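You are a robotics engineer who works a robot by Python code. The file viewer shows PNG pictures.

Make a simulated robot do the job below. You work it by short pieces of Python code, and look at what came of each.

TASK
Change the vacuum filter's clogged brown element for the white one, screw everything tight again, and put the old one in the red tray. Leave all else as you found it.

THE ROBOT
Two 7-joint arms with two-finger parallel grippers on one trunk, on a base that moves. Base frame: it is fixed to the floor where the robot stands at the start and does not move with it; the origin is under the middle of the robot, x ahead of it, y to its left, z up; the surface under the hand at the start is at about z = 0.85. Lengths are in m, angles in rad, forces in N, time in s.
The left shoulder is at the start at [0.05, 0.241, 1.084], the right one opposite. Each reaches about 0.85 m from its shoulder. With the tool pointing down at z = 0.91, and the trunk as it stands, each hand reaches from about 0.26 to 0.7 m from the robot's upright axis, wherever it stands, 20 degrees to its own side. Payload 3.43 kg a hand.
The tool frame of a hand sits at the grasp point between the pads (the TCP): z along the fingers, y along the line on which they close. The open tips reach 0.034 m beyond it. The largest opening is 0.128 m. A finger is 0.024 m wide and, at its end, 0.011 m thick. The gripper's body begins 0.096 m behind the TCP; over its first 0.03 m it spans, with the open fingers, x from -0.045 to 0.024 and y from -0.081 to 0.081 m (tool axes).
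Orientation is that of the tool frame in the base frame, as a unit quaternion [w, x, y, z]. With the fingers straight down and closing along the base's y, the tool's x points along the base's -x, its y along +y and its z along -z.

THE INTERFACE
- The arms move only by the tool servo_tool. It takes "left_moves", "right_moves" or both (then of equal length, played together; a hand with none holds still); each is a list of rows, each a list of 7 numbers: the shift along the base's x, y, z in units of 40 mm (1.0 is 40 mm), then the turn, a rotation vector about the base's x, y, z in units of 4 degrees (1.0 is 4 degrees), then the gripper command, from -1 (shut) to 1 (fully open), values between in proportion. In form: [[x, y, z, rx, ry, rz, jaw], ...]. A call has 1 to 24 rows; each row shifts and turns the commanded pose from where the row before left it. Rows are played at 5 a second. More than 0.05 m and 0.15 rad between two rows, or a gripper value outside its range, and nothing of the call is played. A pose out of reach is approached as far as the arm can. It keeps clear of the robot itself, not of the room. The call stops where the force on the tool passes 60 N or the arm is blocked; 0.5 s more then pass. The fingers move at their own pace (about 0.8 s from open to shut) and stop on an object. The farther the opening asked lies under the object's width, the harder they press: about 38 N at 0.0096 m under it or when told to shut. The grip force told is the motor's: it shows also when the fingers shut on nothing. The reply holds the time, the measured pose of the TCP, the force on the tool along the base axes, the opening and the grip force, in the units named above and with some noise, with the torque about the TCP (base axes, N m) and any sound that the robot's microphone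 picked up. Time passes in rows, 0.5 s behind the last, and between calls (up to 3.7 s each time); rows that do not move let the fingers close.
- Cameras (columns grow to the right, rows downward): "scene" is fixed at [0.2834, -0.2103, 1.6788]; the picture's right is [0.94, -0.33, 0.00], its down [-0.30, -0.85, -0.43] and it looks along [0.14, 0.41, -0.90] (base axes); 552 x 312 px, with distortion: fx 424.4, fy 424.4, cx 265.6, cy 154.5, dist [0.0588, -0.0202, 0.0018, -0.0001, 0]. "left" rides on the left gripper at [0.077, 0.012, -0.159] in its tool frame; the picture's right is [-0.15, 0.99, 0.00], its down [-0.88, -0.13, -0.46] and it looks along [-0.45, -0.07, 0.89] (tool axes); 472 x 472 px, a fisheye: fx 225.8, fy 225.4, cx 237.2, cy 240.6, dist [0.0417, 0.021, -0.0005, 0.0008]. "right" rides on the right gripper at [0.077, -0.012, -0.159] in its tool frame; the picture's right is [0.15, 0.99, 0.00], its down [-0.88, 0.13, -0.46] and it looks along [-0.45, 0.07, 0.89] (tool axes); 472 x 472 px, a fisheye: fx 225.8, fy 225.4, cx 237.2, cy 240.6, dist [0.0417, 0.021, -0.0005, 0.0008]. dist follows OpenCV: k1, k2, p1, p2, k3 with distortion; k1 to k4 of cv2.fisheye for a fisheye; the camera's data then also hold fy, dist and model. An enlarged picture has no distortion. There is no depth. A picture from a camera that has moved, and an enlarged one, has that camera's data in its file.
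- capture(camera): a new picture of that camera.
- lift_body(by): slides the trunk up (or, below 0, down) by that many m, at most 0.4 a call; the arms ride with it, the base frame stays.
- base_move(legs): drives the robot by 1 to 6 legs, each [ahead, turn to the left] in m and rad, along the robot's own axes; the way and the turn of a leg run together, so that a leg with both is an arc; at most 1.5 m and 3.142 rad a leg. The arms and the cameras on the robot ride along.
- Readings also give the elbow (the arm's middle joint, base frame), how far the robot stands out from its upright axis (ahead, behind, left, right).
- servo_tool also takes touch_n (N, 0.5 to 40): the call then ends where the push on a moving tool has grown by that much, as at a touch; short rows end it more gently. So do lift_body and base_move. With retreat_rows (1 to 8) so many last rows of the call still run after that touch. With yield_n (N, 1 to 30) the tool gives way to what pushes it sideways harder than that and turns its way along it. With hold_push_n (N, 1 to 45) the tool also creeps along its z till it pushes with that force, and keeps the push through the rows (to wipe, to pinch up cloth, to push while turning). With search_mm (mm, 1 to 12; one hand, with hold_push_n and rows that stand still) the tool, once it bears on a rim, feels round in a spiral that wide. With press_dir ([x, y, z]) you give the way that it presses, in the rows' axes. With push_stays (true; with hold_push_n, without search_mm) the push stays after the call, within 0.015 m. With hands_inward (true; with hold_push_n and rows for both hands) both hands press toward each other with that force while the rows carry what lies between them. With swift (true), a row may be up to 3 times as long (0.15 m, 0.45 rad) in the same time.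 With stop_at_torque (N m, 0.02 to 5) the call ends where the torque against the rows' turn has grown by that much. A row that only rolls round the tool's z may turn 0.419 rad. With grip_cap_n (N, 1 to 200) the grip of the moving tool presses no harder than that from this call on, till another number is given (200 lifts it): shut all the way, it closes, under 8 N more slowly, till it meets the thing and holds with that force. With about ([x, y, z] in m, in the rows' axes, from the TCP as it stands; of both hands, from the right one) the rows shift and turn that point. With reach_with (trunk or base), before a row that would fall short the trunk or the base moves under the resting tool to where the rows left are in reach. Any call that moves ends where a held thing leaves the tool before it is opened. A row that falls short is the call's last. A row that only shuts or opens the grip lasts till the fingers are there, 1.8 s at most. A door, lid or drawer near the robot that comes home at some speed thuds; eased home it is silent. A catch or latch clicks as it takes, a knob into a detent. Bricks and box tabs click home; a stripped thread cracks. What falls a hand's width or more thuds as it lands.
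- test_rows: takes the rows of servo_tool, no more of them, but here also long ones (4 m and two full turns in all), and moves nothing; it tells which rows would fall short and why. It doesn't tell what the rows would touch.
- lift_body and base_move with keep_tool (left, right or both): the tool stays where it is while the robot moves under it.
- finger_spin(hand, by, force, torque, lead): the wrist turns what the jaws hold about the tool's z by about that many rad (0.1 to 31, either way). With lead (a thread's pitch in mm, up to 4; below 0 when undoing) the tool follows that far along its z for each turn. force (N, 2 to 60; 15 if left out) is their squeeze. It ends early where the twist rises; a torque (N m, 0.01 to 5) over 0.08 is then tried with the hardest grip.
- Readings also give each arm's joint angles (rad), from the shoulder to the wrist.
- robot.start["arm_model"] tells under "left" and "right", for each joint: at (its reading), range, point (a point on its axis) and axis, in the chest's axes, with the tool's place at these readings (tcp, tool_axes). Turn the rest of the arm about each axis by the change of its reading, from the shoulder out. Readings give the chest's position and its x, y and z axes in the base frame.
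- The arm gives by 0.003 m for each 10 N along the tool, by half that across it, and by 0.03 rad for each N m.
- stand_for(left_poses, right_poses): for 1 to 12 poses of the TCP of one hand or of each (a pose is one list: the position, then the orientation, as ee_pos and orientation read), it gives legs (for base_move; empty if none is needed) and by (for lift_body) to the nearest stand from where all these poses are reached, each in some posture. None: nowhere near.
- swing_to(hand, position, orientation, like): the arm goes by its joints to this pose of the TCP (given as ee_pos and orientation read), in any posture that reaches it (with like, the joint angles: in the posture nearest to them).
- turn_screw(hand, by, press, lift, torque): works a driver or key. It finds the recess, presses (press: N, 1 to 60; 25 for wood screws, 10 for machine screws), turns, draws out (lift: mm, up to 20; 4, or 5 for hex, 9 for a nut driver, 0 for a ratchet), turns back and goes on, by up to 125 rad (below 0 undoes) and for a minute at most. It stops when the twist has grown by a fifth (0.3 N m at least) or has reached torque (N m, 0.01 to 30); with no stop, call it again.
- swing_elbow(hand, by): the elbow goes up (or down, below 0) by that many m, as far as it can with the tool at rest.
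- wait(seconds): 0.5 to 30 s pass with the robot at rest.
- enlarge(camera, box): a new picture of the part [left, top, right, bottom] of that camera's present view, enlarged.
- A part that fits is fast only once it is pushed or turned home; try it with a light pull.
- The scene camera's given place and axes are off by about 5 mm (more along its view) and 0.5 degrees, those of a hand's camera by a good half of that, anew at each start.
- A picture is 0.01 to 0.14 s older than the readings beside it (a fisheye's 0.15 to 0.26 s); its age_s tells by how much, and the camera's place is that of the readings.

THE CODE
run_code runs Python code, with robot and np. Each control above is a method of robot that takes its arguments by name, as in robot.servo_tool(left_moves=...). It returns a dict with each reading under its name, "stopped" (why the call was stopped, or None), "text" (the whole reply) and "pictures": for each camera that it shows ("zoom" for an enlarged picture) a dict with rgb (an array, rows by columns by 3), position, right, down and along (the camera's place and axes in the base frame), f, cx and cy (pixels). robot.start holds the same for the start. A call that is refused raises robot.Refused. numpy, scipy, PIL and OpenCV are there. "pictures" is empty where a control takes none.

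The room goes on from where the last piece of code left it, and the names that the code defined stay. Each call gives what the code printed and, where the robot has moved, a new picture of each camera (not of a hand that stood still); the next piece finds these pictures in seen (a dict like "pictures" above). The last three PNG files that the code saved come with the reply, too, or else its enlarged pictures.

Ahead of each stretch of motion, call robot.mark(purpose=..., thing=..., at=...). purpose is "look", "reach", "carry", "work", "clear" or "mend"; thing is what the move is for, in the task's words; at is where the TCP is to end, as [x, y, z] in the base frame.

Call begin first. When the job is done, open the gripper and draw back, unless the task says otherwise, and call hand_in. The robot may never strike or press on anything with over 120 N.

Request:
begin()

```text
The code runs in /workdir/runs/start0.
clock: 0.0
left_ee_pos: [0.3668, 0.2443, 1.111]
left_orientation: [0.0, -0.001, 1.0, 0.0]
left_contact_force: [-0.1, -0.8, 0.7]
left_wrist_torque: [-0.01, 0.0, -0.01]
left_grip_width: 0.128
left_gripper_force: 0.0
left_joint angles: [2.201, 0.883, -1.489, 1.792, 2.129, -2.011, 1.056]
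left_elbow: [0.2177, 0.4688, 1.2116]
right_ee_pos: [0.4982, -0.103, 1.1354]
right_orientation: [0.0, 0.0, 1.0, -0.001]
right_contact_force: [0.5, 0.0, -0.8]
right_wrist_torque: [0.02, -0.05, 0.01]
right_grip_width: 0.1282
right_gripper_force: 0.1
right_joint angles: [2.091, 0.25, -1.47, 1.037, -1.225, 2.011, -2.251]
right_elbow: [0.3132, -0.2996, 1.2358]
trunk travel left (down, up): [-0.255, 0.146]
robot x, y, heading: [0.0013, 0.0015, -0.004]
stands out: [0.546, 0.28, 0.532, 0.365]
chest position: [-0.0002, -0.0005, 1.0844]
chest axes: [[1.0, 0.0, 0.0], [0.0, 1.0, 0.0], [0.0, 0.0, 1.0]]
at 0 s; pictures: scene, right, left
```

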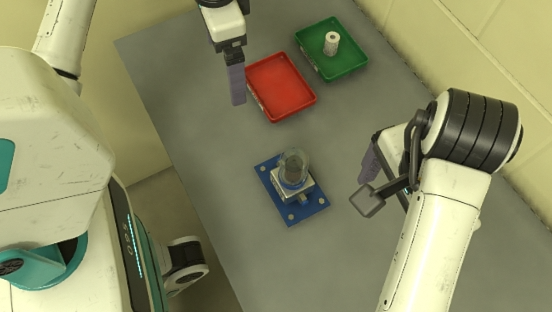

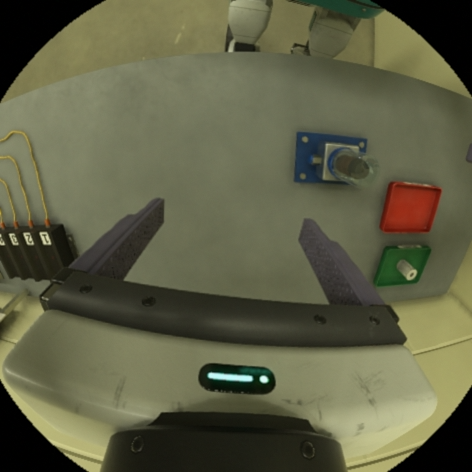

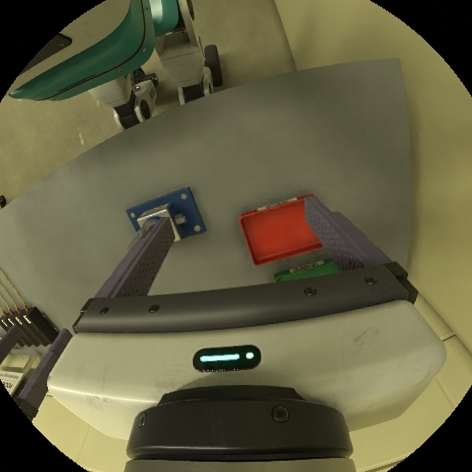

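```python
from PIL import Image
import cv2
def save(p,name,scale=1):
    im=Image.fromarray(p['rgb'])
    if scale!=1: im=im.resize((int(im.width*scale),int(im.height*scale)),Image.LANCZOS)
    im.save(name)
def info(p):
    return {k:(np.round(v,4).tolist() if k!='rgb' and not isinstance(v,str) else (v if isinstance(v,str) else v.shape)) for k,v in p.items()}
print(robot.start.keys())
for k,p in robot.start['pictures'].items(): print(k,info(p))
z1=robot.enlarge(camera='scene',box=[245,135,340,230])['pictures']['zoom']; print(info(z1)); save(z1,'z1.png',1.5)
z2=robot.enlarge(camera='right',box=[290,110,390,210])['pictures']['zoom']; print(info(z2)); save(z2,'z2.png',1.5)
z3=robot.enlarge(camera='scene',box=[285,5,375,95])['pictures']['zoom']; print(info(z3)); save(z3,'z3.png',1.5)
print(robot.start['arm_model'])
```

```text
dict_keys(['stopped', 'text', 'clock', 'left_ee_pos', 'left_orientation', 'left_contact_force', 'left_wrist_torque', 'left_grip_width', 'left_gripper_force', 'left_joint angles', 'left_elbow', 'right_ee_pos', 'right_orientation', 'right_contact_force', 'right_wrist_torque', 'right_grip_width', 'right_gripper_force', 'right_joint angles', 'right_elbow', 'trunk travel left (down, up)', 'robot x, y, heading', 'stands out', 'chest position', 'chest axes', 'pictures', 'arm_model'])
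scene {'position': [0.2834, -0.2103, 1.6788], 'right': [0.9431, -0.3325, 0.0], 'down': [-0.2997, -0.8501, -0.4331], 'along': [0.144, 0.4084, -0.9014], 'f': 424.4, 'cx': 265.6, 'cy': 154.5, 'fy': 424.4, 'dist': [0.0588, -0.0202, 0.0018, -0.0001, 0.0], 'model': 'radial', 'age_s': 0.051, 'rgb': (312, 552, 3)}
right {'position': [0.4211, -0.1141, 1.2936], 'right': [-0.1469, 0.9892, 0.0011], 'down': [0.8802, 0.1301, 0.4564], 'along': [0.4512, 0.0679, -0.8898], 'f': 225.8, 'cx': 237.2, 'cy': 240.6, 'fy': 225.4, 'dist': [0.0417, 0.021, -0.0005, 0.0008], 'model': 'fisheye', 'age_s': 0.218, 'rgb': (472, 472, 3)}
left {'position': [0.2908, 0.2551, 1.2694], 'right': [0.1453, 0.9894, 0.0001], 'down': [0.8803, -0.1294, 0.4565], 'along': [0.4516, -0.0663, -0.8897], 'f': 225.8, 'cx': 237.2, 'cy': 240.6, 'fy': 225.4, 'dist': [0.0417, 0.021, -0.0005, 0.0008], 'model': 'fisheye', 'age_s': 0.235, 'rgb': (472, 472, 3)}
{'position': [0.2834, -0.2103, 1.6788], 'right': [0.9431, -0.3325, 0.0], 'down': [-0.2997, -0.8501, -0.4331], 'along': [0.144, 0.4084, -0.9014], 'f': 1408.7, 'cx': 186.8, 'cy': 64.6, 'age_s': 0.051, 'rgb': (315, 552, 3)}
{'position': [0.4211, -0.1141, 1.2936], 'right': [-0.1469, 0.9892, 0.0011], 'down': [0.8802, 0.1301, 0.4564], 'along': [0.4512, 0.0679, -0.8898], 'f': 743.0, 'cx': -177.7, 'cy': 565.4, 'age_s': 0.218, 'rgb': (472, 472, 3)}
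{'position': [0.2834, -0.2103, 1.6788], 'right': [0.9431, -0.3325, 0.0], 'down': [-0.2997, -0.8501, -0.4331], 'along': [0.144, 0.4084, -0.9014], 'f': 1492.7, 'cx': 50.4, 'cy': 523.1, 'age_s': 0.051, 'rgb': (315, 552, 3)}
{'left': {'at': [2.20138, 0.88401, -1.48807, 1.79298, 2.12965, -2.0101, 1.05627], 'range': [[-1.15192, 2.96706], [-0.40143, 2.56563], [-2.56563, 2.56563], [0.03491, 2.51327], [-2.86234, 2.86234], [-2.00713, 2.00713], [-3.00197, 3.00197]], 'point': [[0.05, 0.1767, 0.0], [0.05, 0.2411, 0.0], [0.0976, 0.3131, 0.0348], [0.2202, 0.4682, 0.1263], [0.2756, 0.405, 0.1768], [0.3668, 0.2445, 0.2637], [0.3668, 0.2444, 0.2087]], 'axis': [[0.0, -1.0, 0.0], [-0.5896, 0.0, 0.8077], [-0.5122, -0.7732, -0.3739], [0.6392, -0.0524, -0.7672], [-0.4466, 0.7868, -0.4259], [-0.8697, -0.4936, 0.0003], [-0.0001, 0.0008, 1.0]], 'slides': [False, False, False, False, False, False, False], 'tcp': [0.3668, 0.2443, 0.0277], 'tool_axes': [[-1.0, -0.0017, -0.0001], [-0.0017, 1.0, -0.0008], [0.0001, -0.0008, -1.0]]}, 'right': {'at': [2.09021, 0.25028, -1.46939, 1.03603, -1.22522, 2.00992, -2.2513], 'range': [[-1.15192, 2.96706], [-0.40143, 2.56563], [-2.56563, 2.56563], [0.03491, 2.51327], [-2.86234, 2.86234], [-2.00713, 2.00713], [-3.00197, 3.00197]], 'point': [[0.05, -0.1768, 0.0], [0.05, -0.2412, 0.0], [0.1282, -0.2642, 0.0447], [0.314, -0.2987, 0.1533], [0.3815, -0.2453, 0.2003], [0.4977, -0.1019, 0.2872], [0.4977, -0.1018, 0.2322]], 'axis': [[0.0, -1.0, 0.0], [0.4963, 0.0, -0.8681], [0.8411, -0.2477, 0.4808], [-0.5155, -0.0981, 0.8512], [0.5696, 0.703, 0.426], [-0.777, 0.6296, -0.0001], [0.0006, 0.0006, -1.0]], 'slides': [False, False, False, False, False, False, False], 'tcp': [0.4978, -0.1017, 0.0512], 'tool_axes': [[-1.0, 0.0006, -0.0006], [0.0006, 1.0, 0.0006], [0.0006, 0.0006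, -1.0]]}}
at 0 s; pictures: z1.png, z2.png, z3.png
```

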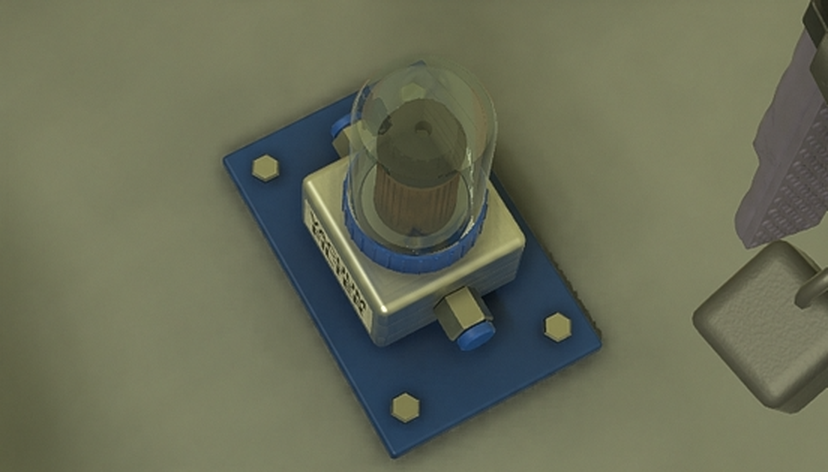

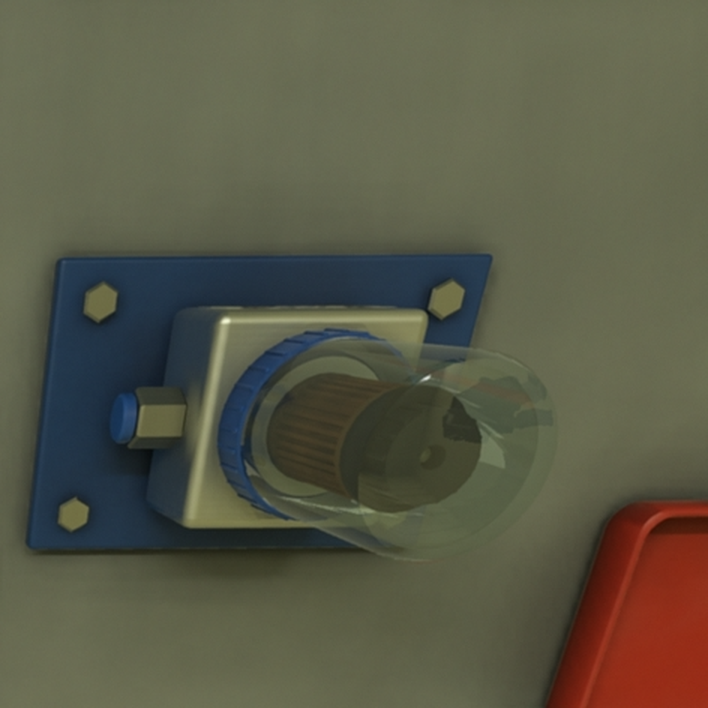

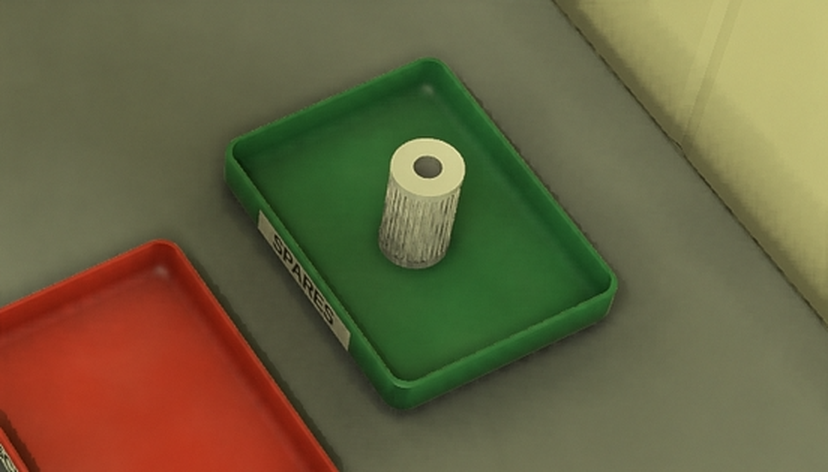

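```python
z1=robot.enlarge(camera='scene',box=[268,143,322,200])['pictures']['zoom']; print(info(z1)); save(z1,'z1.png',2)
z2=robot.enlarge(camera='right',box=[318,133,382,197])['pictures']['zoom']; print(info(z2)); save(z2,'z2.png',2)
z3=robot.enlarge(camera='left',box=[115,170,215,270])['pictures']['zoom']; print(info(z3)); save(z3,'z3.png',2)
```

```text
{'position': [0.2834, -0.2103, 1.6788], 'right': [0.9431, -0.3325, 0.0], 'down': [-0.2997, -0.8501, -0.4331], 'along': [0.144, 0.4084, -0.9014], 'f': 2346.6, 'cx': 113.7, 'cy': 63.4, 'age_s': 0.051, 'rgb': (315, 552, 3)}
{'position': [0.4211, -0.1141, 1.2936], 'right': [-0.1469, 0.9892, 0.0011], 'down': [0.8802, 0.1301, 0.4564], 'along': [0.4512, 0.0679, -0.8898], 'f': 1154.4, 'cx': -434.1, 'cy': 690.3, 'age_s': 0.218, 'rgb': (472, 472, 3)}
{'position': [0.2908, 0.2551, 1.2694], 'right': [0.1453, 0.9894, 0.0001], 'down': [0.8803, -0.1294, 0.4565], 'along': [0.4516, -0.0663, -0.8897], 'f': 924.3, 'cx': 563.4, 'cy': 332.6, 'age_s': 0.235, 'rgb': (472, 472, 3)}
at 0 s; pictures: z1.png, z2.png, z3.png
```

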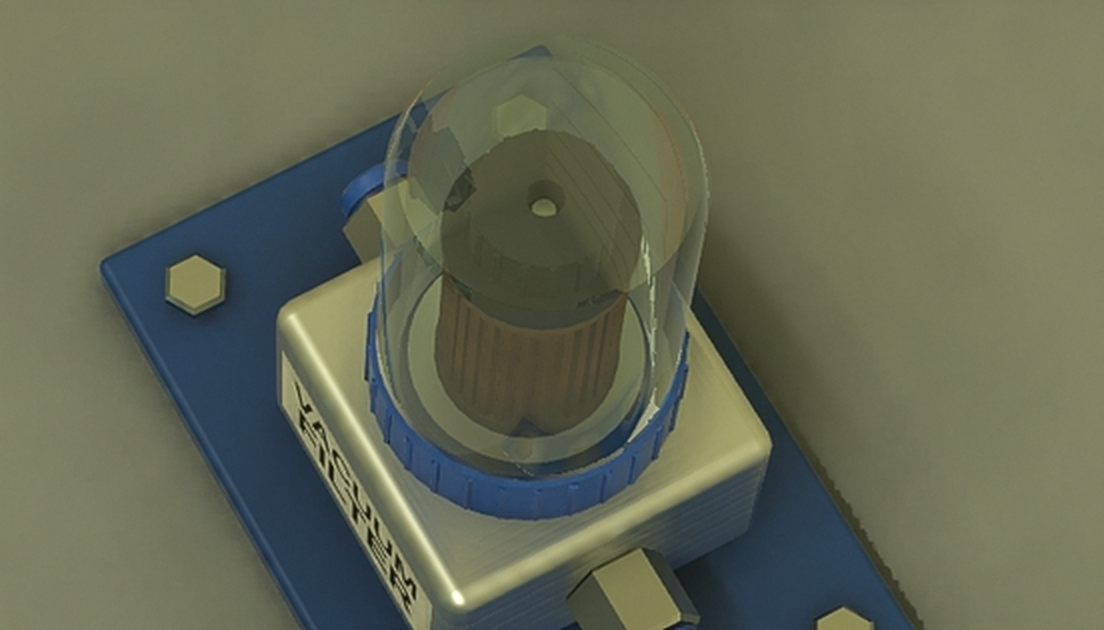

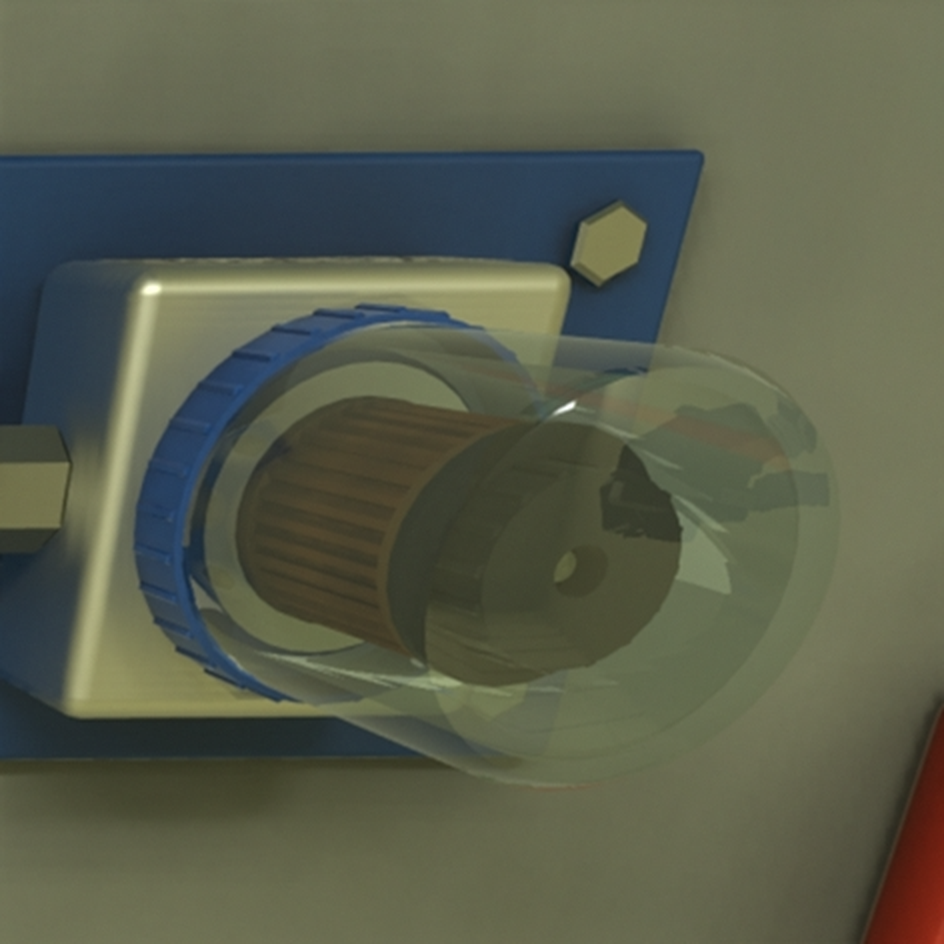

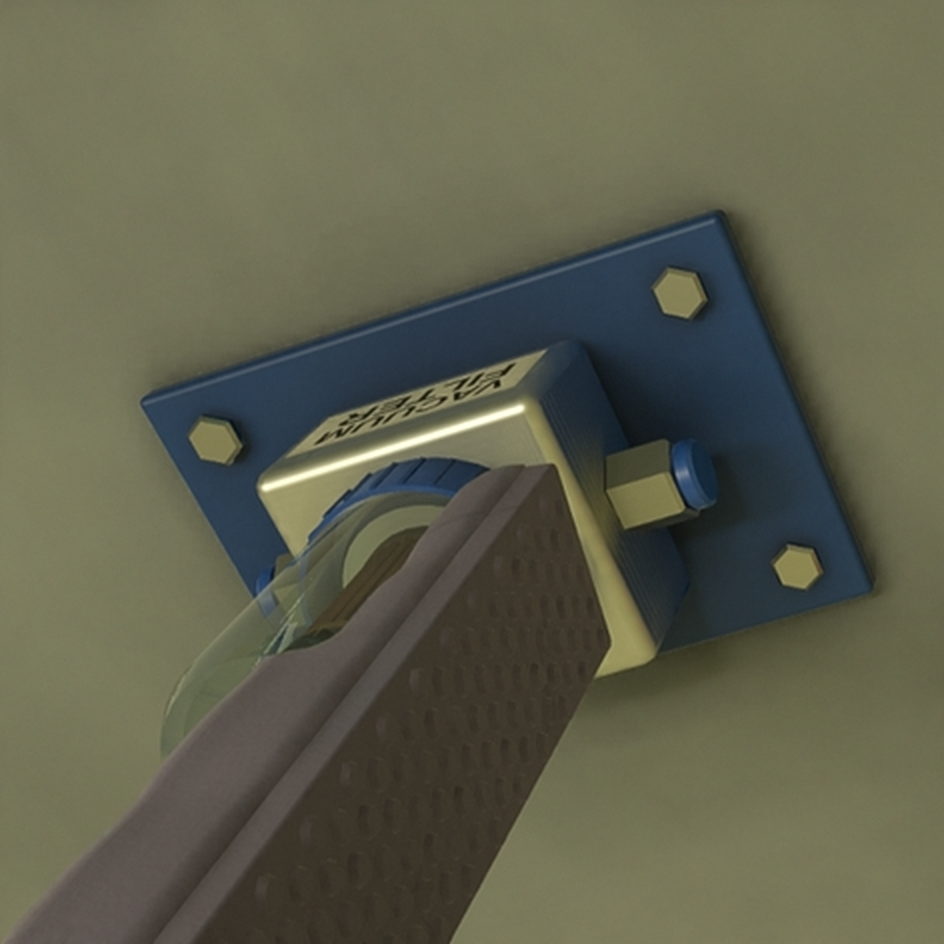

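```python
def ray(p,u,v,s=1):
    u=(u+0.5)/s-0.5; v=(v+0.5)/s-0.5
    d=np.array(p['along'])+np.array(p['right'])*(u-p['cx'])/p['f']+np.array(p['down'])*(v-p['cy'])/p['f']
    return np.array(p['position'],float), d/np.linalg.norm(d)
def tri(rays):
    A=np.zeros((3,3));b=np.zeros(3)
    for o,d in rays:
        M=np.eye(3)-np.outer(d,d);A+=M;b+=M@o
    x=np.linalg.solve(A,b)
    return x,[round(float(np.linalg.norm(np.cross(x-o,d)))*1000,1) for o,d in rays]
def onz(r,z):
    o,d=r; return o+d*(z-o[2])/d[2]
def proj(p,X,s=1):
    X=np.atleast_2d(X)-np.array(p['position'])
    z=X@np.array(p['along'])
    u=X@np.array(p['right'])/z*p['f']+p['cx']; v=X@np.array(p['down'])/z*p['f']+p['cy']
    return np.stack([(u+.5)*s-.5,(v+.5)*s-.5],1)
np.set_printoptions(precision=4,suppress=True)
S2,R2,L2=z1,z2,z3
S1=robot.enlarge(camera='scene',box=[245,135,340,230])['pictures']['zoom']
R1=robot.enlarge(camera='right',box=[290,110,390,210])['pictures']['zoom']
print('A',tri([ray(S2,195,283,2),ray(R2,613,241,2),ray(L2,680,293,2)]))
print('A rl',tri([ray(R2,613,241,2),ray(L2,680,293,2)]))
print('B',tri([ray(S1,405,407,1.5),ray(R1,101,302,1.5),ray(L2,213,440,2)]))
print('B rl',tri([ray(R1,101,302,1.5),ray(L2,213,440,2)]))
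print('C',tri([ray(S1,557,326,1.5),ray(R1,73,514,1.5)]))
print('D',tri([ray(S2,520,117,2),ray(L2,797,567,2)]))
print('nut',tri([ray(S2,546,196,2),ray(R2,581,571,2)]))
print('plate corner A',tri([ray(S2,102,264,2),ray(R2,703,153,2),ray(L2,720,211,2)]))
print('block corner',tri([ray(S2,457,598,2),ray(R2,149,288,2),ray(L2,263,486,2)]))
print('block corner2',tri([ray(S2,288,314,2),ray(R2,562,277,2),ray(L2,526,406,2)]))
SG=robot.enlarge(camera='scene',box=[310,25,355,65])['pictures']['zoom']; save(SG,'z1.png',2)
RG=robot.enlarge(camera='right',box=[372,235,436,299])['pictures']['zoom']; save(RG,'z2.png',2)
LR=robot.enlarge(camera='left',box=[230,180,350,300])['pictures']['zoom']; save(LR,'z3.png',2)
```

```text
A (array([0.3935, 0.1359, 0.8545]), [4.9, 3.2, 1.9])
A rl (array([0.3911, 0.137 , 0.8554]), [0.5, 0.5])
B (array([0.4124, 0.0164, 0.8526]), [4.2, 2.7, 1.6])
B rl (array([0.4103, 0.0169, 0.8525]), [0.6, 0.6])
C (array([0.4757, 0.0126, 0.9018]), [0.7, 0.7])
D (array([0.4677, 0.1472, 0.8498]), [3.0, 3.0])
nut (array([0.4362, 0.0708, 0.9933]), [1.1, 1.1])
plate corner A (array([0.3782, 0.1481, 0.8492]), [5.4, 3.2, 2.4])
block corner (array([0.4127, 0.0459, 0.8922]), [3.9, 2.6, 1.5])
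block corner2 (array([0.4025, 0.1081, 0.8934]), [4.5, 3.5, 1.4])
at 0 s; pictures: z1.png, z2.png, z3.png
```

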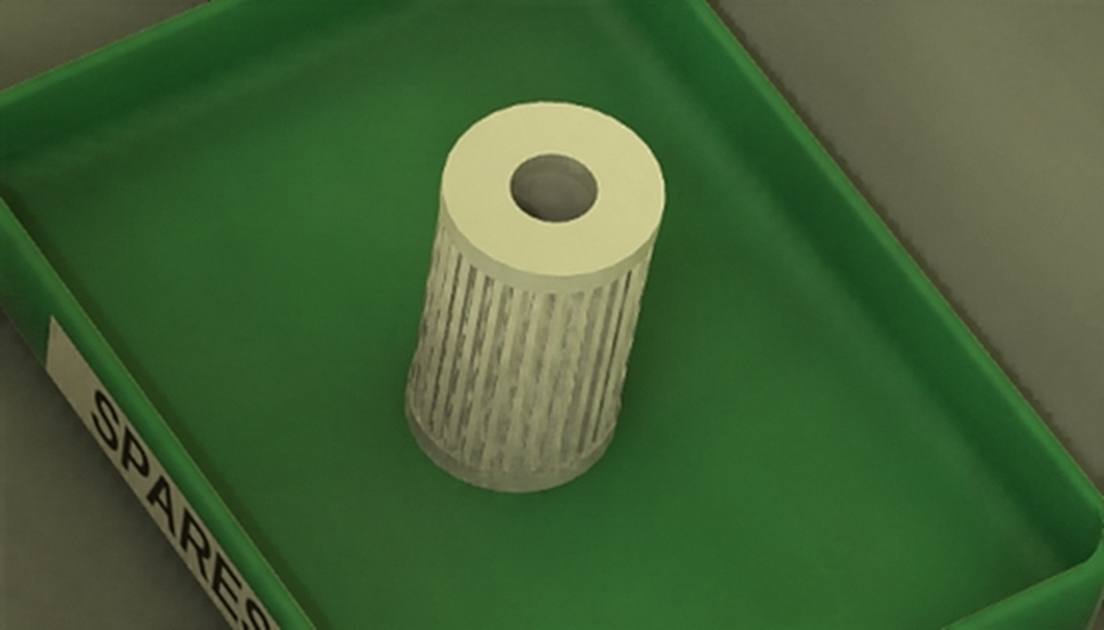

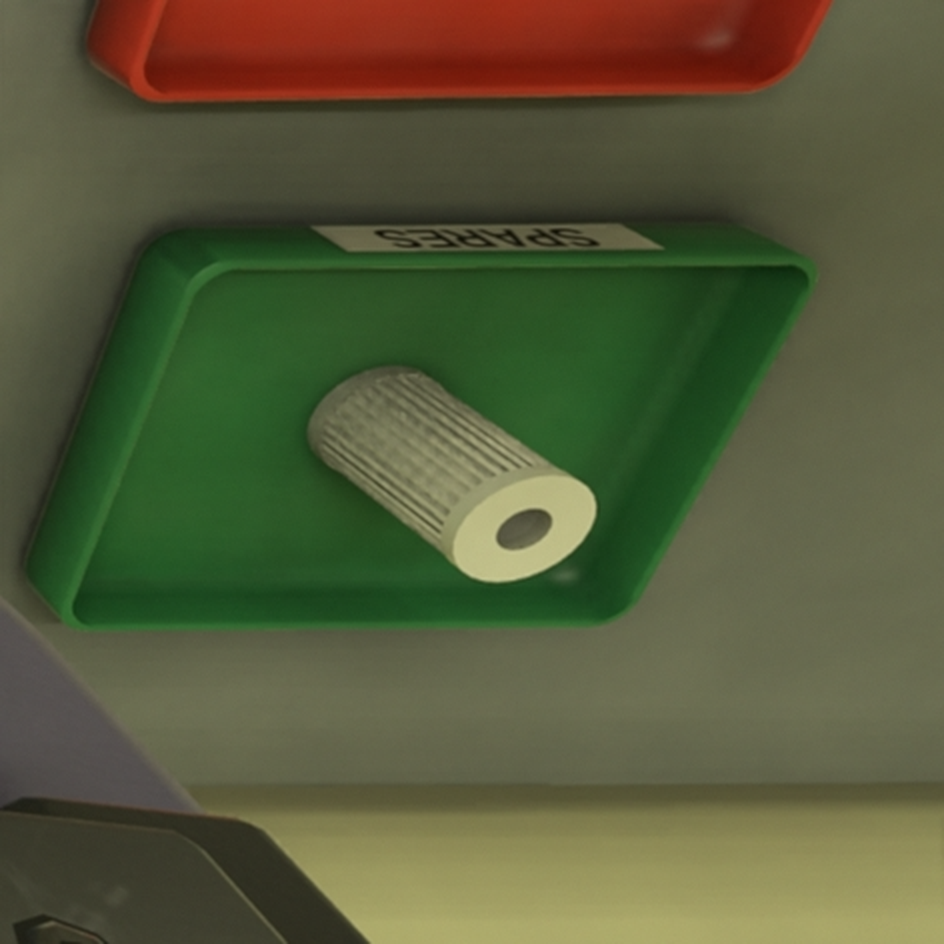

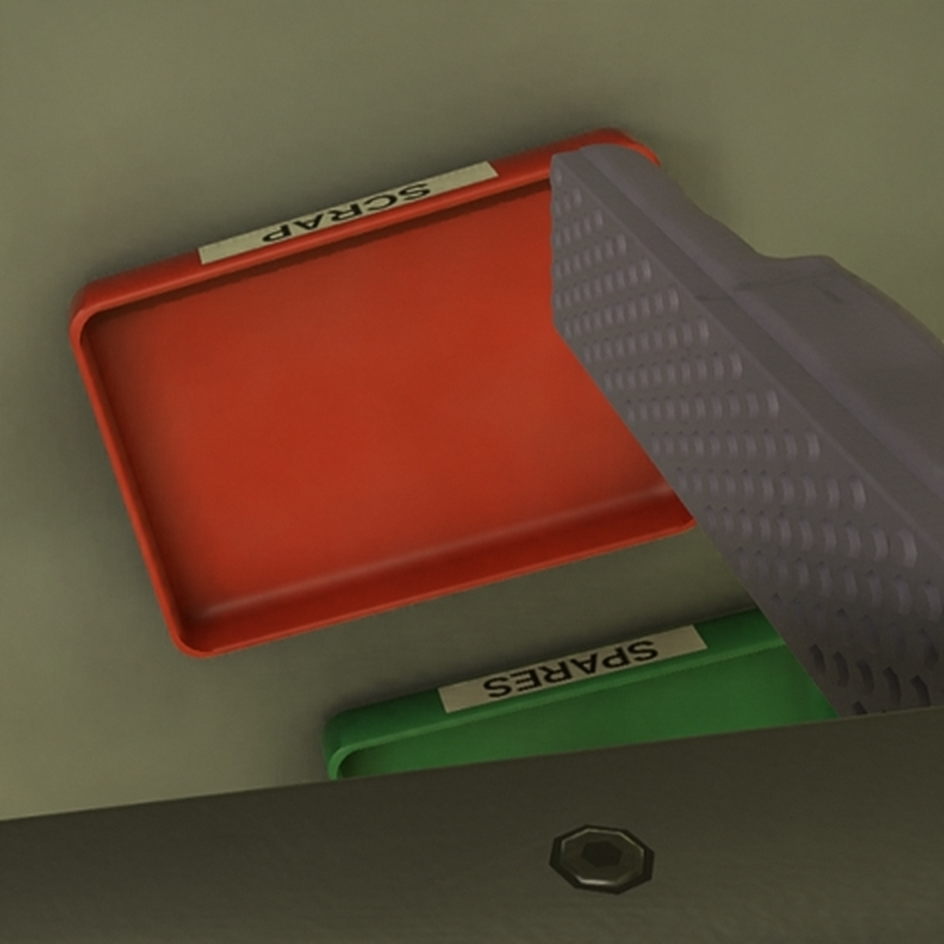

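```python
from scipy.optimize import least_squares
from scipy.spatial.transform import Rotation as Rot
S3=robot.enlarge(camera='scene',box=[285,5,375,95])['pictures']['zoom']
obs=[('A','s',ray(S2,195,283,2)),('A','r',ray(R2,613,241,2)),('A','l',ray(L2,680,293,2)),
('B','s',ray(S1,405,407,1.5)),('B','r',ray(R1,102,302,1.5)),('B','l',ray(L2,213,440,2)),
('C','s',ray(S1,557,326,1.5)),('C','r',ray(R1,74,514,1.5)),
('D','s',ray(S2,520,117,2)),('D','l',ray(L2,797,567,2)),
('N','s',ray(S2,546,196,2)),('N','r',ray(R2,581,571,2)),
('PA','s',ray(S2,102,264,2)),('PA','r',ray(R2,703,153,2)),('PA','l',ray(L2,720,211,2)),
('W','s',ray(SG,554,188,2)),('W','r',ray(RG,524,529,2)),
('G1','r',ray(RG,347,251,2)),('G1','l',ray(LR,445,713,2)),('G1','s',ray(S3,350,333,1.5)),
('G2','r',ray(RG,664,249,2)),('G2','l',ray(LR,706,648,2)),('G2','s',ray(SG,52,317,2)),
('G3','r',ray(RG,311,227,2)),('G3','l',ray(LR,438,688,2)),('G3','s',ray(S3,348,351,1.5)),
('G4','r',ray(RG,618,223,2)),('G4','l',ray(LR,693,625,2)),('G4','s',ray(SG,47,366,2)),
]
names=sorted(set(o[0] for o in obs))
x0=np.concatenate([np.zeros(18)]+[tri([o[2] for o in obs if o[0]==n])[0] for n in names])
def res(x):
    cam={c:x[6*i:6*i+6] for i,c in enumerate('srl')}
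    P={n:x[18+3*i:21+3*i] for i,n in enumerate(names)}
    r=[]
    for n,c,(o,d) in obs:
        dd=Rot.from_rotvec(cam[c][3:]).apply(d); v=P[n]-o-cam[c][:3]; v/=np.linalg.norm(v)
        r+=list((v-dd)/0.0005)
    for c,(sp,sr) in dict(s=(.005,.007),r=(.002,.004),l=(.002,.004)).items():
        r+=list(cam[c][:3]/sp)+list(cam[c][3:]/sr)
    zs=np.array([P[n][2] for n in 'ABCD']); r+=list((zs-zs.mean())/0.0001)
    r+=list((P['A']+P['C']-P['B']-P['D'])/0.0002)
    r+=list(((P['A']+P['C']+P['B']+P['D'])/4-P['N'])[:2]/0.0003)
    r+=[(P['G1'][2]-P['G2'][2])/.0002,(P['G3'][2]-P['G4'][2])/.0002]
    return np.array(r)
sol=least_squares(res,x0); print(sol.cost)
print(sol.x[:18].reshape(3,6))
cov=np.linalg.inv(sol.jac.T@sol.jac); sd=np.sqrt(np.diag(cov))
P={n:sol.x[18+3*i:21+3*i] for i,n in enumerate(names)}
for i,n in enumerate(names): print(n,P[n],sd[18+3*i:21+3*i])
camc={c:sol.x[6*i:6*i+6] for i,c in enumerate('srl')}
def fix(p,c):
    q=dict(p); R=Rot.from_rotvec(camc[c][3:])
    q['position']=np.array(p['position'])+camc[c][:3]
    for k in ('right','down','along'): q[k]=R.apply(p[k])
    return q
from PIL import ImageDraw
def circles(p,cs,name,s=2):
    im=Image.fromarray(p['rgb']); im=im.resize((im.width*s,im.height*s),Image.LANCZOS); d=ImageDraw.Draw(im)
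    t=np.linspace(0,2*np.pi,73)
    for (c,r,col) in cs:
        uv=proj(p,np.array(c)+r*np.stack([np.cos(t),np.sin(t),0*t],1),s)
        for u,v in uv: d.ellipse([u-1,v-1,u+1,v+1],fill=col)
    im.save(name)
```

```text
13.140537578570651
[[ 0.0006 -0.0017  0.0053 -0.0002  0.008   0.0008]
 [ 0.001   0.0015 -0.004  -0.0038 -0.0002 -0.0006]
 [-0.0011 -0.0012  0.0031 -0.     -0.0029 -0.002 ]]
A [0.3923 0.1344 0.8546] [0.0017 0.0018 0.0036]
B [0.4109 0.0148 0.8546] [0.0017 0.0017 0.0036]
C [0.4825 0.0259 0.8546] [0.0019 0.0017 0.0036]
D [0.4639 0.1455 0.8546] [0.0018 0.0018 0.0036]
G1 [0.599  0.3305 0.8622] [0.0026 0.0027 0.0038]
G2 [0.5865 0.4097 0.8622] [0.0026 0.0032 0.0039]
G3 [0.5993 0.3312 0.8486] [0.0026 0.0028 0.004 ]
G4 [0.5869 0.4105 0.8486] [0.0026 0.0033 0.004 ]
N [0.4374 0.0802 0.9722] [0.0017 0.0017 0.0028]
PA [0.3769 0.1468 0.8485] [0.0017 0.0018 0.0036]
W [0.6525 0.3794 0.8984] [0.003  0.0037 0.004 ]
at 0 s; pictures: 013_zoom.png
```

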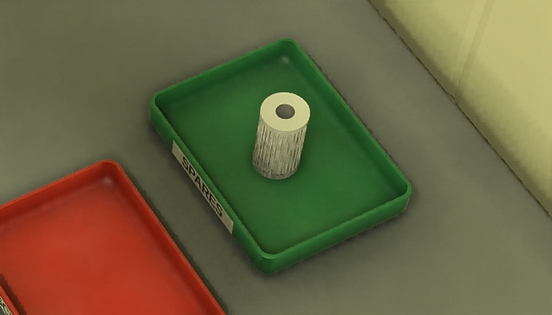

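```python
S2f,R2f,L2f,SGf,RGf=fix(S2,'s'),fix(R2,'r'),fix(L2,'l'),fix(SG,'s'),fix(RG,'r')
F=P['N'][:2].copy()
def fitcirc(rays,c,z0):
    def r_(x): return [np.linalg.norm(onz(r,x[0])[:2]-c)-x[1] for r in rays]
    s=least_squares(r_,[z0,.02]); return s.x, np.round(s.fun*1000,1)
print('collar bottom',fitcirc([ray(S2f,530,519,2),ray(S2f,420,485,2),ray(S2f,640,475,2),ray(S2f,367,370,2),ray(R2f,136,530,2),ray(R2f,370,305,2),ray(R2f,230,357,2),ray(R2f,180,650,2)],F,.9))
print('collar top',fitcirc([ray(S2f,535,488,2),ray(S2f,412,437,2),ray(S2f,660,425,2),ray(S2f,370,325,2),ray(R2f,176,553,2),ray(R2f,270,359,2),ray(R2f,410,310,2)],F,.9))
print('elem bottom',fitcirc([ray(S2f,528,437,2),ray(S2f,436,355,2),ray(S2f,619,360,2),ray(R2f,236,520,2),ray(R2f,370,396,2),ray(R2f,280,608,2)],F,.9))
print('elem top',fitcirc([ray(S2f,535,329,2),ray(S2f,460,295,2),ray(S2f,615,300,2),ray(R2f,388,570,2),ray(R2f,450,463,2),ray(R2f,410,645,2)],F,.95))
print('nut top',fitcirc([ray(S2f,545,130,2),ray(S2f,540,266,2),ray(S2f,470,195,2),ray(R2f,682,545,2),ray(R2f,482,595,2),ray(R2f,590,668,2)],F,.97))
print('bowl top',fitcirc([ray(S2f,560,38,2),ray(S2f,710,190,2),ray(S2f,398,130,2),ray(R2f,838,520,2),ray(R2f,560,788,2),ray(R2f,740,362,2),ray(R2f,760,690,2)],F,.99))
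W=P['W']
print('white top',fitcirc([ray(SGf,442,190,2),ray(SGf,665,190,2),ray(SGf,552,101,2),ray(SGf,552,276,2),ray(RGf,597,510,2),ray(RGf,452,548,2)],W[:2],.9))
print('white bottom',fitcirc([ray(SGf,513,492,2),ray(SGf,406,410,2),ray(SGf,618,420,2),ray(RGf,308,432,2),ray(RGf,395,366,2),ray(RGf,335,385,2)],W[:2],.85))
print('white hole',fitcirc([ray(SGf,510,188,2),ray(SGf,598,188,2),ray(SGf,554,153,2),ray(SGf,554,222,2)],W[:2],.9))
LRf=fix(LR,'l')
for uv in [(72,315),(185,662),(660,140)]: print(onz(ray(LRf,*uv,2),.866))
print(robot.test_rows.__doc__)
```

```text
collar bottom (array([0.8962, 0.0286]), array([-0. ,  0.7,  0. , -0.1, -0.2,  0.1, -0.4, -0.1]))
collar top (array([0.9113, 0.0284]), array([ 0.1, -0.2, -0.1, -0.1, -0.4,  0.6,  0.2]))
elem bottom (array([0.9051, 0.0164]), array([ 0. , -0.1,  0.3,  0.1, -0. , -0.2]))
elem top (array([0.956, 0.017]), array([ 0.2,  0.8, -0.1, -0. , -0.4, -0.5]))
nut top (array([0.9722, 0.0127]), array([-0.4,  0.1,  0.1, -0.1, -0.2,  0.5]))
bowl top (array([0.9802, 0.0264]), array([-0.8,  0.2, -0.1,  0.5, -0. ,  0.2,  0.1]))
white top (array([0.8984, 0.0167]), array([ 0.1, -0.2,  0. , -0. ,  0.1,  0.1]))
white bottom (array([0.8477, 0.0164]), array([-0.1, -0.1,  0.3, -0.2, -0.4,  0.4]))
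white hole (array([0.8985, 0.0066]), array([ 0. , -0.1,  0. ,  0. ]))
[0.4494 0.2349 0.866 ]
[0.5656 0.2527 0.866 ]
[0.4241 0.391  0.866 ]
None
at 0 s; pictures: none, as the robot has not moved
```

```python
cs=[([*F,.896],.0286,'red'),([*F,.911],.0284,'red'),([*F,.980],.0264,'cyan'),([*F,.988],.019,'yellow'),([*F,.972],.0127,'lime'),([*F,.960],.0127,'lime'),([*F,.956],.0167,'magenta')]
circles(S2f,cs,'z1.png'); circles(R2f,cs,'z2.png'); circles(L2f,cs,'z3.png')
```

```text
at 0 s; pictures: z1.png, z2.png, z3.png
```

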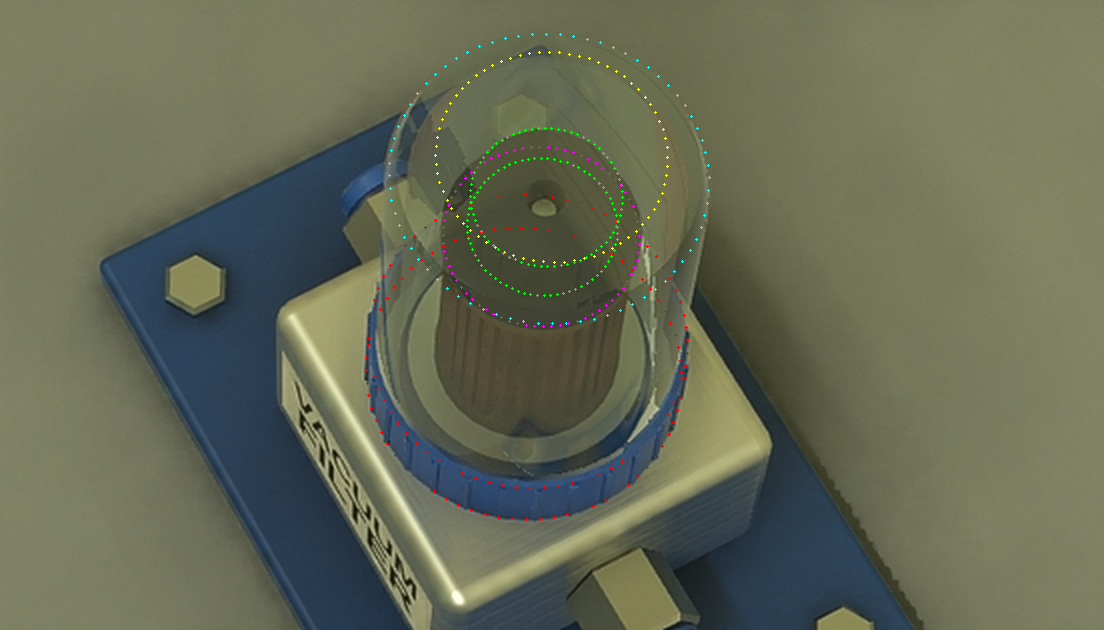

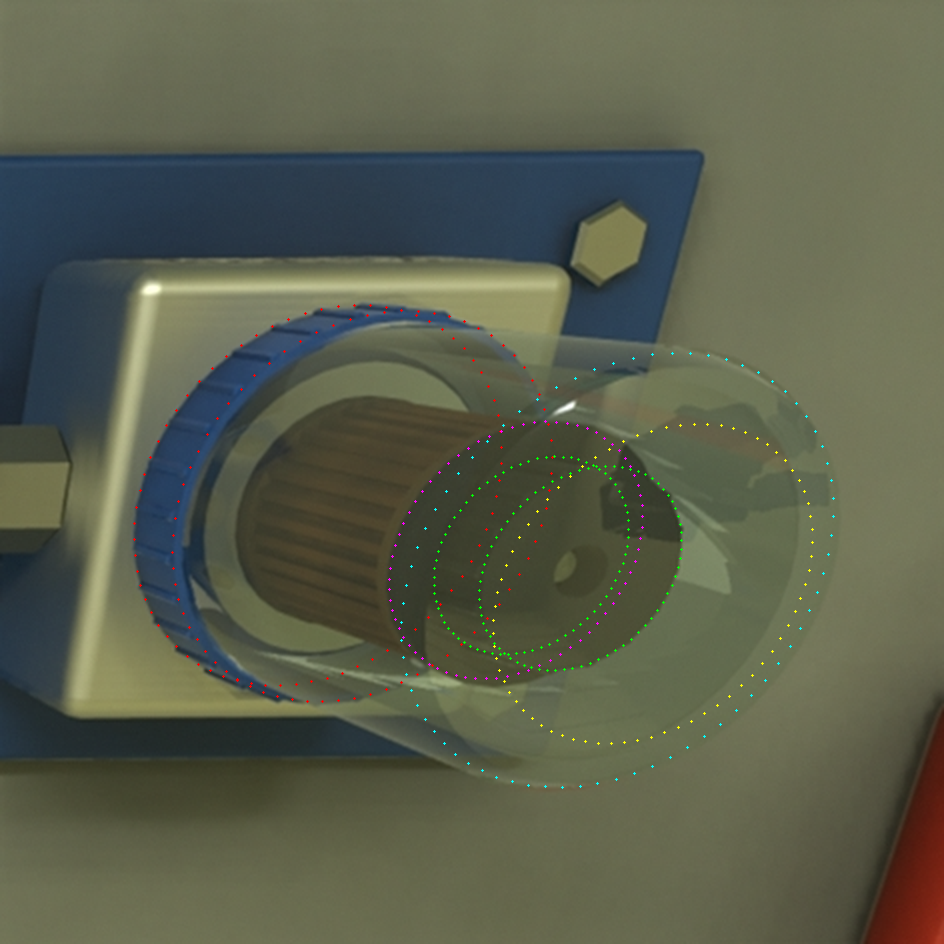

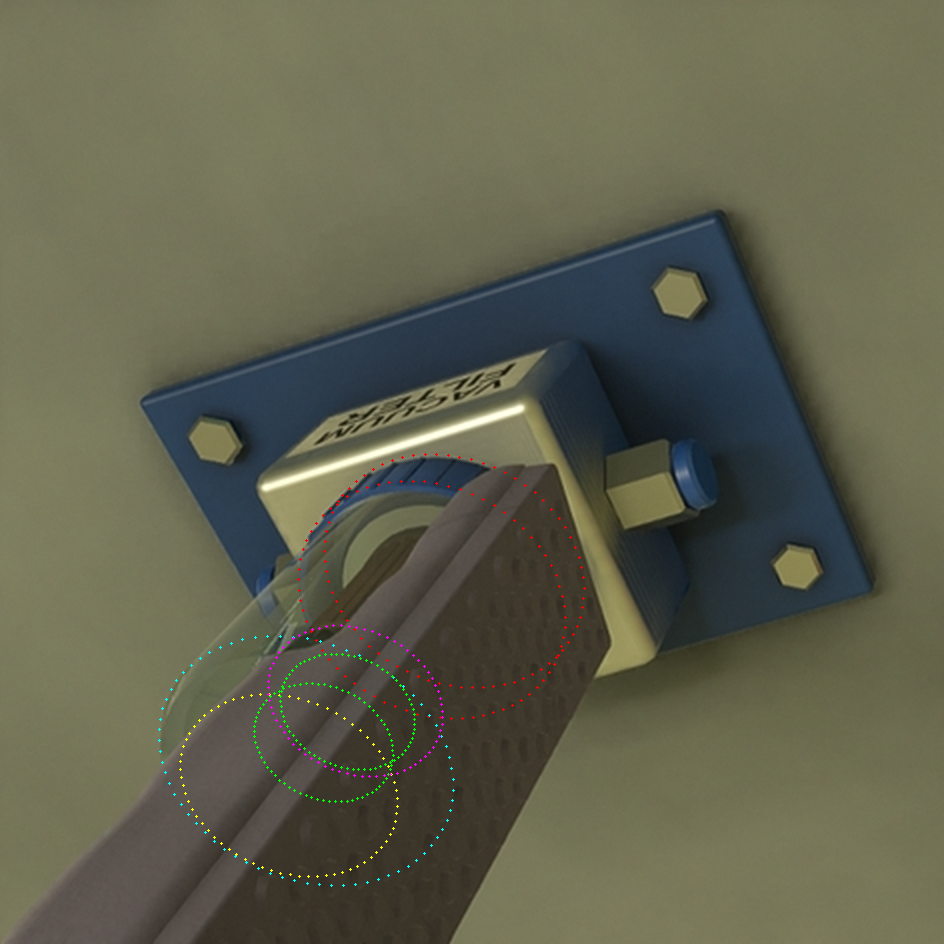

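```python
def Rq(q): return Rot.from_quat([q[1],q[2],q[3],q[0]])
RD=Rot.from_matrix(np.diag([-1.,1,-1]))
def ori(yaw=0,tilt=0):
    # tilt>0: fingertips lean away from the robot (about the closing axis)
    return Rot.from_euler('z',yaw,degrees=True)*Rot.from_euler('y',-tilt,degrees=True)*RD
def jaw(w): return float(np.clip(w/0.128*2-1,-1,1))
last=robot.start
def longrow(h,p,R,j=1,frm=None):
    p0,R0=frm or (np.array(last[h+'_ee_pos']),Rq(last[h+'_orientation']))
    return [*((np.array(p)-p0)/.04),*(np.degrees((R*R0.inv()).as_rotvec())/4),j]
for nm,h,p,R in [('bowl','left',[*F,.965],ori()),('bowlup','left',[*F,1.06],ori()),('park','left',[.35,.30,.915],ori()),('white0','left',[*W[:2],.9],ori(13)),('white15','left',[*W[:2],.9],ori(13,15)),('white15up','left',[*W[:2],.96],ori(13,15)),('nut','right',[*F,.995],ori()),('nut2','right',[*F,1.04],ori(40))]:
    print(nm,robot.test_rows(**{h+'_moves':[longrow(h,p,R)]})['text'])
for i in range(3):
    c=robot.capture(camera='left'); print({k:v for k,v in c.items() if k not in('pictures','text')}, c['pictures']['left']['position'])
sc=robot.start['pictures']['scene']
for uv in [(115,41),(243,311),(170,160)]: print(onz(ray(fix(sc,'s'),*uv),.845))
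FL0a=robot.enlarge(camera='left',box=[140,200,200,260])['pictures']['zoom']
FL0b=robot.enlarge(camera='left',box=[285,180,345,240])['pictures']['zoom']
FR0a=robot.enlarge(camera='right',box=[130,180,190,240])['pictures']['zoom']
FR0b=robot.enlarge(camera='right',box=[275,200,335,260])['pictures']['zoom']
Image.fromarray(np.vstack([np.hstack([FL0a['rgb'],FL0b['rgb']]),np.hstack([FR0a['rgb'],FR0b['rgb']])])).save('z1.png')
```

```text
bowl every row is in reach
bowlup every row is in reach
park every row is in reach
white0 left hand would fall short: row 1 (row 1: the arm is stretched; short by 0.011 m and 0.0 rad; no clear posture reaches the last pose from here; it does with the base 0.1 m ahead and 0.0 to the left; it does with the tool turned by [0.052, -0.262, 0.0] rad about the base axes; with reach_with the robot looks for a place from which the rows are in reach)
white15 every row is in reach
white15up every row is in reach
nut every row is in reach
nut2 every row is in reach
{'stopped': None, 'taken': ''} [0.2908 0.2551 1.2694]
{'stopped': None, 'taken': ''} [0.2908 0.2551 1.2694]
{'stopped': None, 'taken': ''} [0.2908 0.2551 1.2694]
[0.1584 0.5936 0.845 ]
[ 0.2639 -0.1231  0.845 ]
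[0.2099 0.2249 0.845 ]
at 0 s; pictures: scene, z1.png
```

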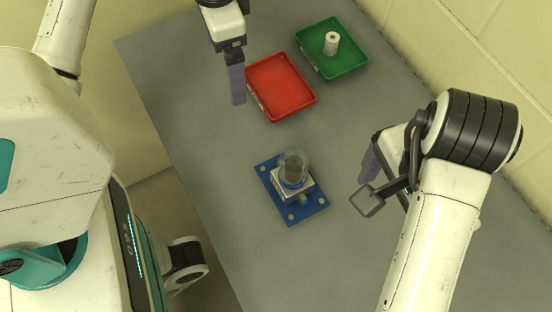

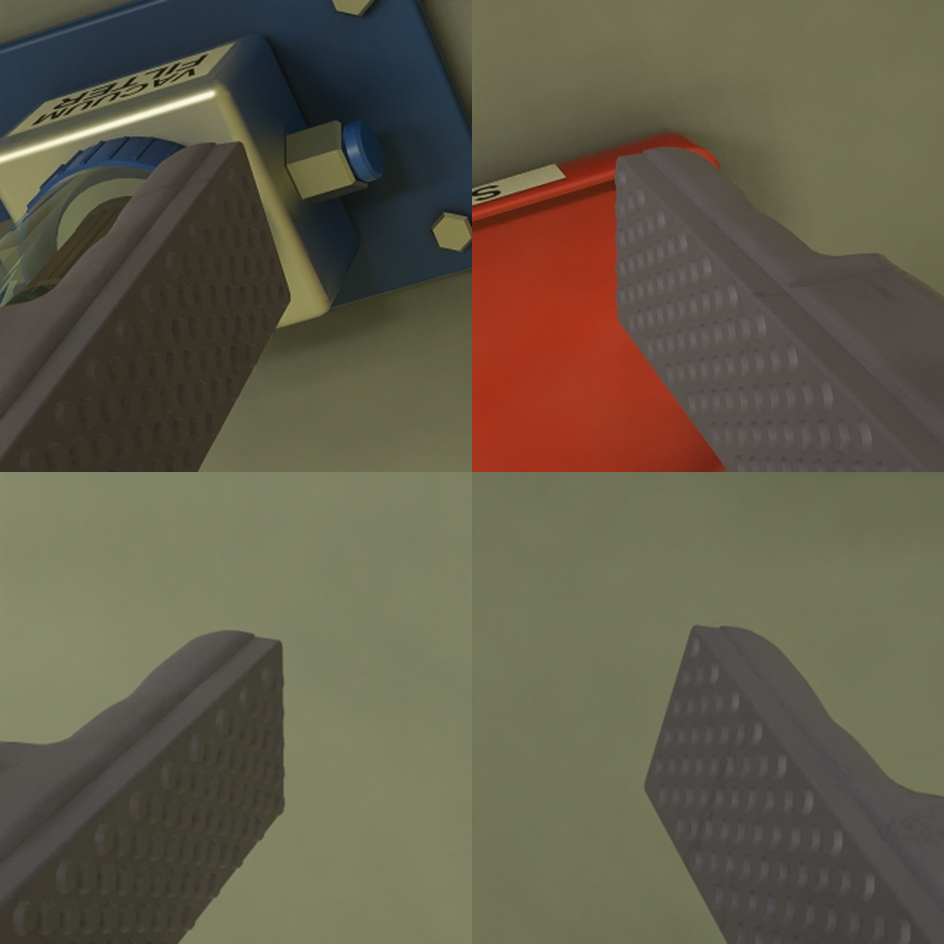

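```python
def totool(r,pos,q):
    R=Rq(q); return R.inv().apply(r[0]-np.array(pos)), R.inv().apply(r[1])
st=robot.start
tipobs={'left':[(FL0a,244,143),(FL0a,290,299),(FL0b,618-472,158),(FL0b,618-472,318)],
 'right':[(FR0a,281,641-472),(FR0a,283,809-472),(FR0b,695-472,626-472),(FR0b,645-472,788-472)]}
tiprays={}
for h in tipobs:
    tiprays[h]=[totool(ray(*o),st[h+'_ee_pos'],st[h+'_orientation']) for o in tipobs[h]]
    pts=np.array([onz(r,.034) for r in tiprays[h]]); print(h,pts,pts.mean(0),tiprays[h][0][0])

J={'left':1.,'right':1.}
def pose(h): return np.array(last[h+'_ee_pos']),Rq(last[h+'_orientation'])
def path(h,pts,R=None,j=None,n=None,step=.03,blend=.03,frm=None,jspan=(0,.8),rspan=(0,1)):
    p0,R0=frm or pose(h); R=R0 if R is None else R; j0=J[h]; j=j0 if j is None else j
    Q=[np.array(p0,float)]+[np.array(p,float) for p in pts]
    D=[Q[0]]
    for a,b,c in zip(Q,Q[1:],Q[2:]):
        la,lc=np.linalg.norm(a-b),np.linalg.norm(c-b)
        s=b+(a-b)*min(blend/la,.5); e=b+(c-b)*min(blend/lc,.5)
        D+=[(1-t)**2*s+2*t*(1-t)*b+t*t*e for t in np.linspace(0,1,12)]
    D=np.array(D+[Q[-1]]); s=np.r_[0,np.cumsum(np.linalg.norm(np.diff(D,axis=0),axis=1))]
    rv=(R*R0.inv()).as_rotvec()
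    if n is None: n=int(min(24,max(2,np.ceil(s[-1]/step*1.5),np.ceil(np.linalg.norm(rv)/.13*1.5/(rspan[1]-rspan[0])))))
    t=np.linspace(0,1,n+1); u=3*t*t-2*t**3
    X=np.stack([np.interp(u*s[-1],s,D[:,k]) for k in range(3)],1)
    ur=np.clip((u-rspan[0])/(rspan[1]-rspan[0]),0,1); uj=np.clip((t-jspan[0])/(jspan[1]-jspan[0]),0,1)
    return [[*map(float,(X[i+1]-X[i])/.04),*map(float,np.degrees(rv)*(ur[i+1]-ur[i])/4),float(j0+(j-j0)*uj[i+1])] for i in range(n)]
def show(r,hs=('left','right')):
    print('t',r['clock'],'stopped:',r['stopped'])
    for h in hs:
        if h+'_ee_pos' in r:
            e=np.degrees((Rq(r[h+'_orientation'])*RD.inv()).as_euler('ZYX'))
            print(' ',h,r[h+'_ee_pos'],'ypr',np.round(e,1),'F',r[h+'_contact_force'],'T',r[h+'_wrist_torque'],'w',r[h+'_grip_width'],'g',r[h+'_gripper_force'],'q',r[h+'_joint angles'])
    ex={k:v for k,v in r.items() if k not in st and k!='pictures'}
    if ex: print('  ',ex)
def upd(r):
    global last
    last={**last,**r}; return r
def go(left=None,right=None,**kw):
    a={}
    if left is not None: a['left_moves']=left
    if right is not None: a['right_moves']=right
    r=robot.servo_tool(**a,**kw); upd(r)
    if left is not None: J['left']=left[-1][6]
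    if right is not None: J['right']=right[-1][6]
    show(r,[h for h,v in(('left',left),('right',right)) if v is not None]); return r
robot.mark(purpose='reach',thing="vacuum filter's bowl",at=[float(F[0]),float(F[1]),0.965])
r=go(path('left',[[*F,1.04]],ori(),jaw(.09),n=10),path('right',[[.47,-.17,1.07]],ori(),jaw(.055),n=10))
print(r['text'])
V1=dict(last)
L3=robot.enlarge(camera='left',box=[165,145,315,295])['pictures']['zoom']; save(L3,'z1.png',2)
```

```text
left [[ 0.0123 -0.0623  0.034 ]
 [-0.0101 -0.0626  0.034 ]
 [ 0.0129  0.063   0.034 ]
 [-0.0093  0.0629  0.034 ]] [0.0015 0.0003 0.034 ] [ 0.076   0.011  -0.1584]
right [[ 0.012  -0.0679  0.034 ]
 [-0.0115 -0.0677  0.034 ]
 [ 0.012   0.0628  0.034 ]
 [-0.0115  0.0628  0.034 ]] [ 0.0003 -0.0025  0.034 ] [ 0.0771 -0.0114 -0.1582]
t 2.4 stopped: None
  left [0.4366, 0.0788, 1.0401] ypr [ 0.1  0.2 -0.1] F [-0.2, 1.5, -0.4] T [0.02, 0.0, -0.01] w 0.09 g 0.3 q [2.128, 0.401, -1.705, 1.557, 2.084, -1.669, 1.148]
  right [0.4691, -0.1678, 1.0689] ypr [ 0.  -0.1  0. ] F [-0.7, 0.4, -0.5] T [-0.01, 0.02, -0.01] w 0.0549 g 0.1 q [2.166, 0.562, -1.731, 1.471, -1.087, 1.78, -2.222]
   {"left joints allow a turn about the tool's z of": [4.189, -2.269], "right joints allow a turn about the tool's z of": [5.585, -0.873]}
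clock: 2.4
left_ee_pos: [0.4366, 0.0788, 1.0401]
left_orientation: [-0.002, -0.001, 1.0, -0.001]
left_contact_force: [-0.2, 1.5, -0.4]
left_wrist_torque: [0.02, 0.0, -0.01]
left_grip_width: 0.09
left_gripper_force: 0.3
left_joint angles: [2.128, 0.401, -1.705, 1.557, 2.084, -1.669, 1.148]
left_elbow: [0.2967, 0.3435, 1.2354]
right_ee_pos: [0.4691, -0.1678, 1.0689]
right_orientation: [0.001, 0.0, 1.0, 0.0]
right_contact_force: [-0.7, 0.4, -0.5]
right_wrist_torque: [-0.01, 0.02, -0.01]
right_grip_width: 0.0549
right_gripper_force: 0.1
right_joint angles: [2.166, 0.562, -1.731, 1.471, -1.087, 1.78, -2.222]
right_elbow: [0.2767, -0.3903, 1.2349]
left joints allow a turn about the tool's z of: [4.189, -2.269]
right joints allow a turn about the tool's z of: [5.585, -0.873]
trunk travel left (down, up): [-0.255, 0.146]
robot x, y, heading: [0.0013, 0.0015, -0.004]
stands out: [0.516, 0.28, 0.407, 0.457]
chest position: [-0.0002, -0.0006, 1.0844]
chest axes: [[1.0, 0.0, -0.0001], [0.0, 1.0, 0.0002], [0.0001, -0.0002, 1.0]]
at 2 s; pictures: scene, right, left, z1.png
```

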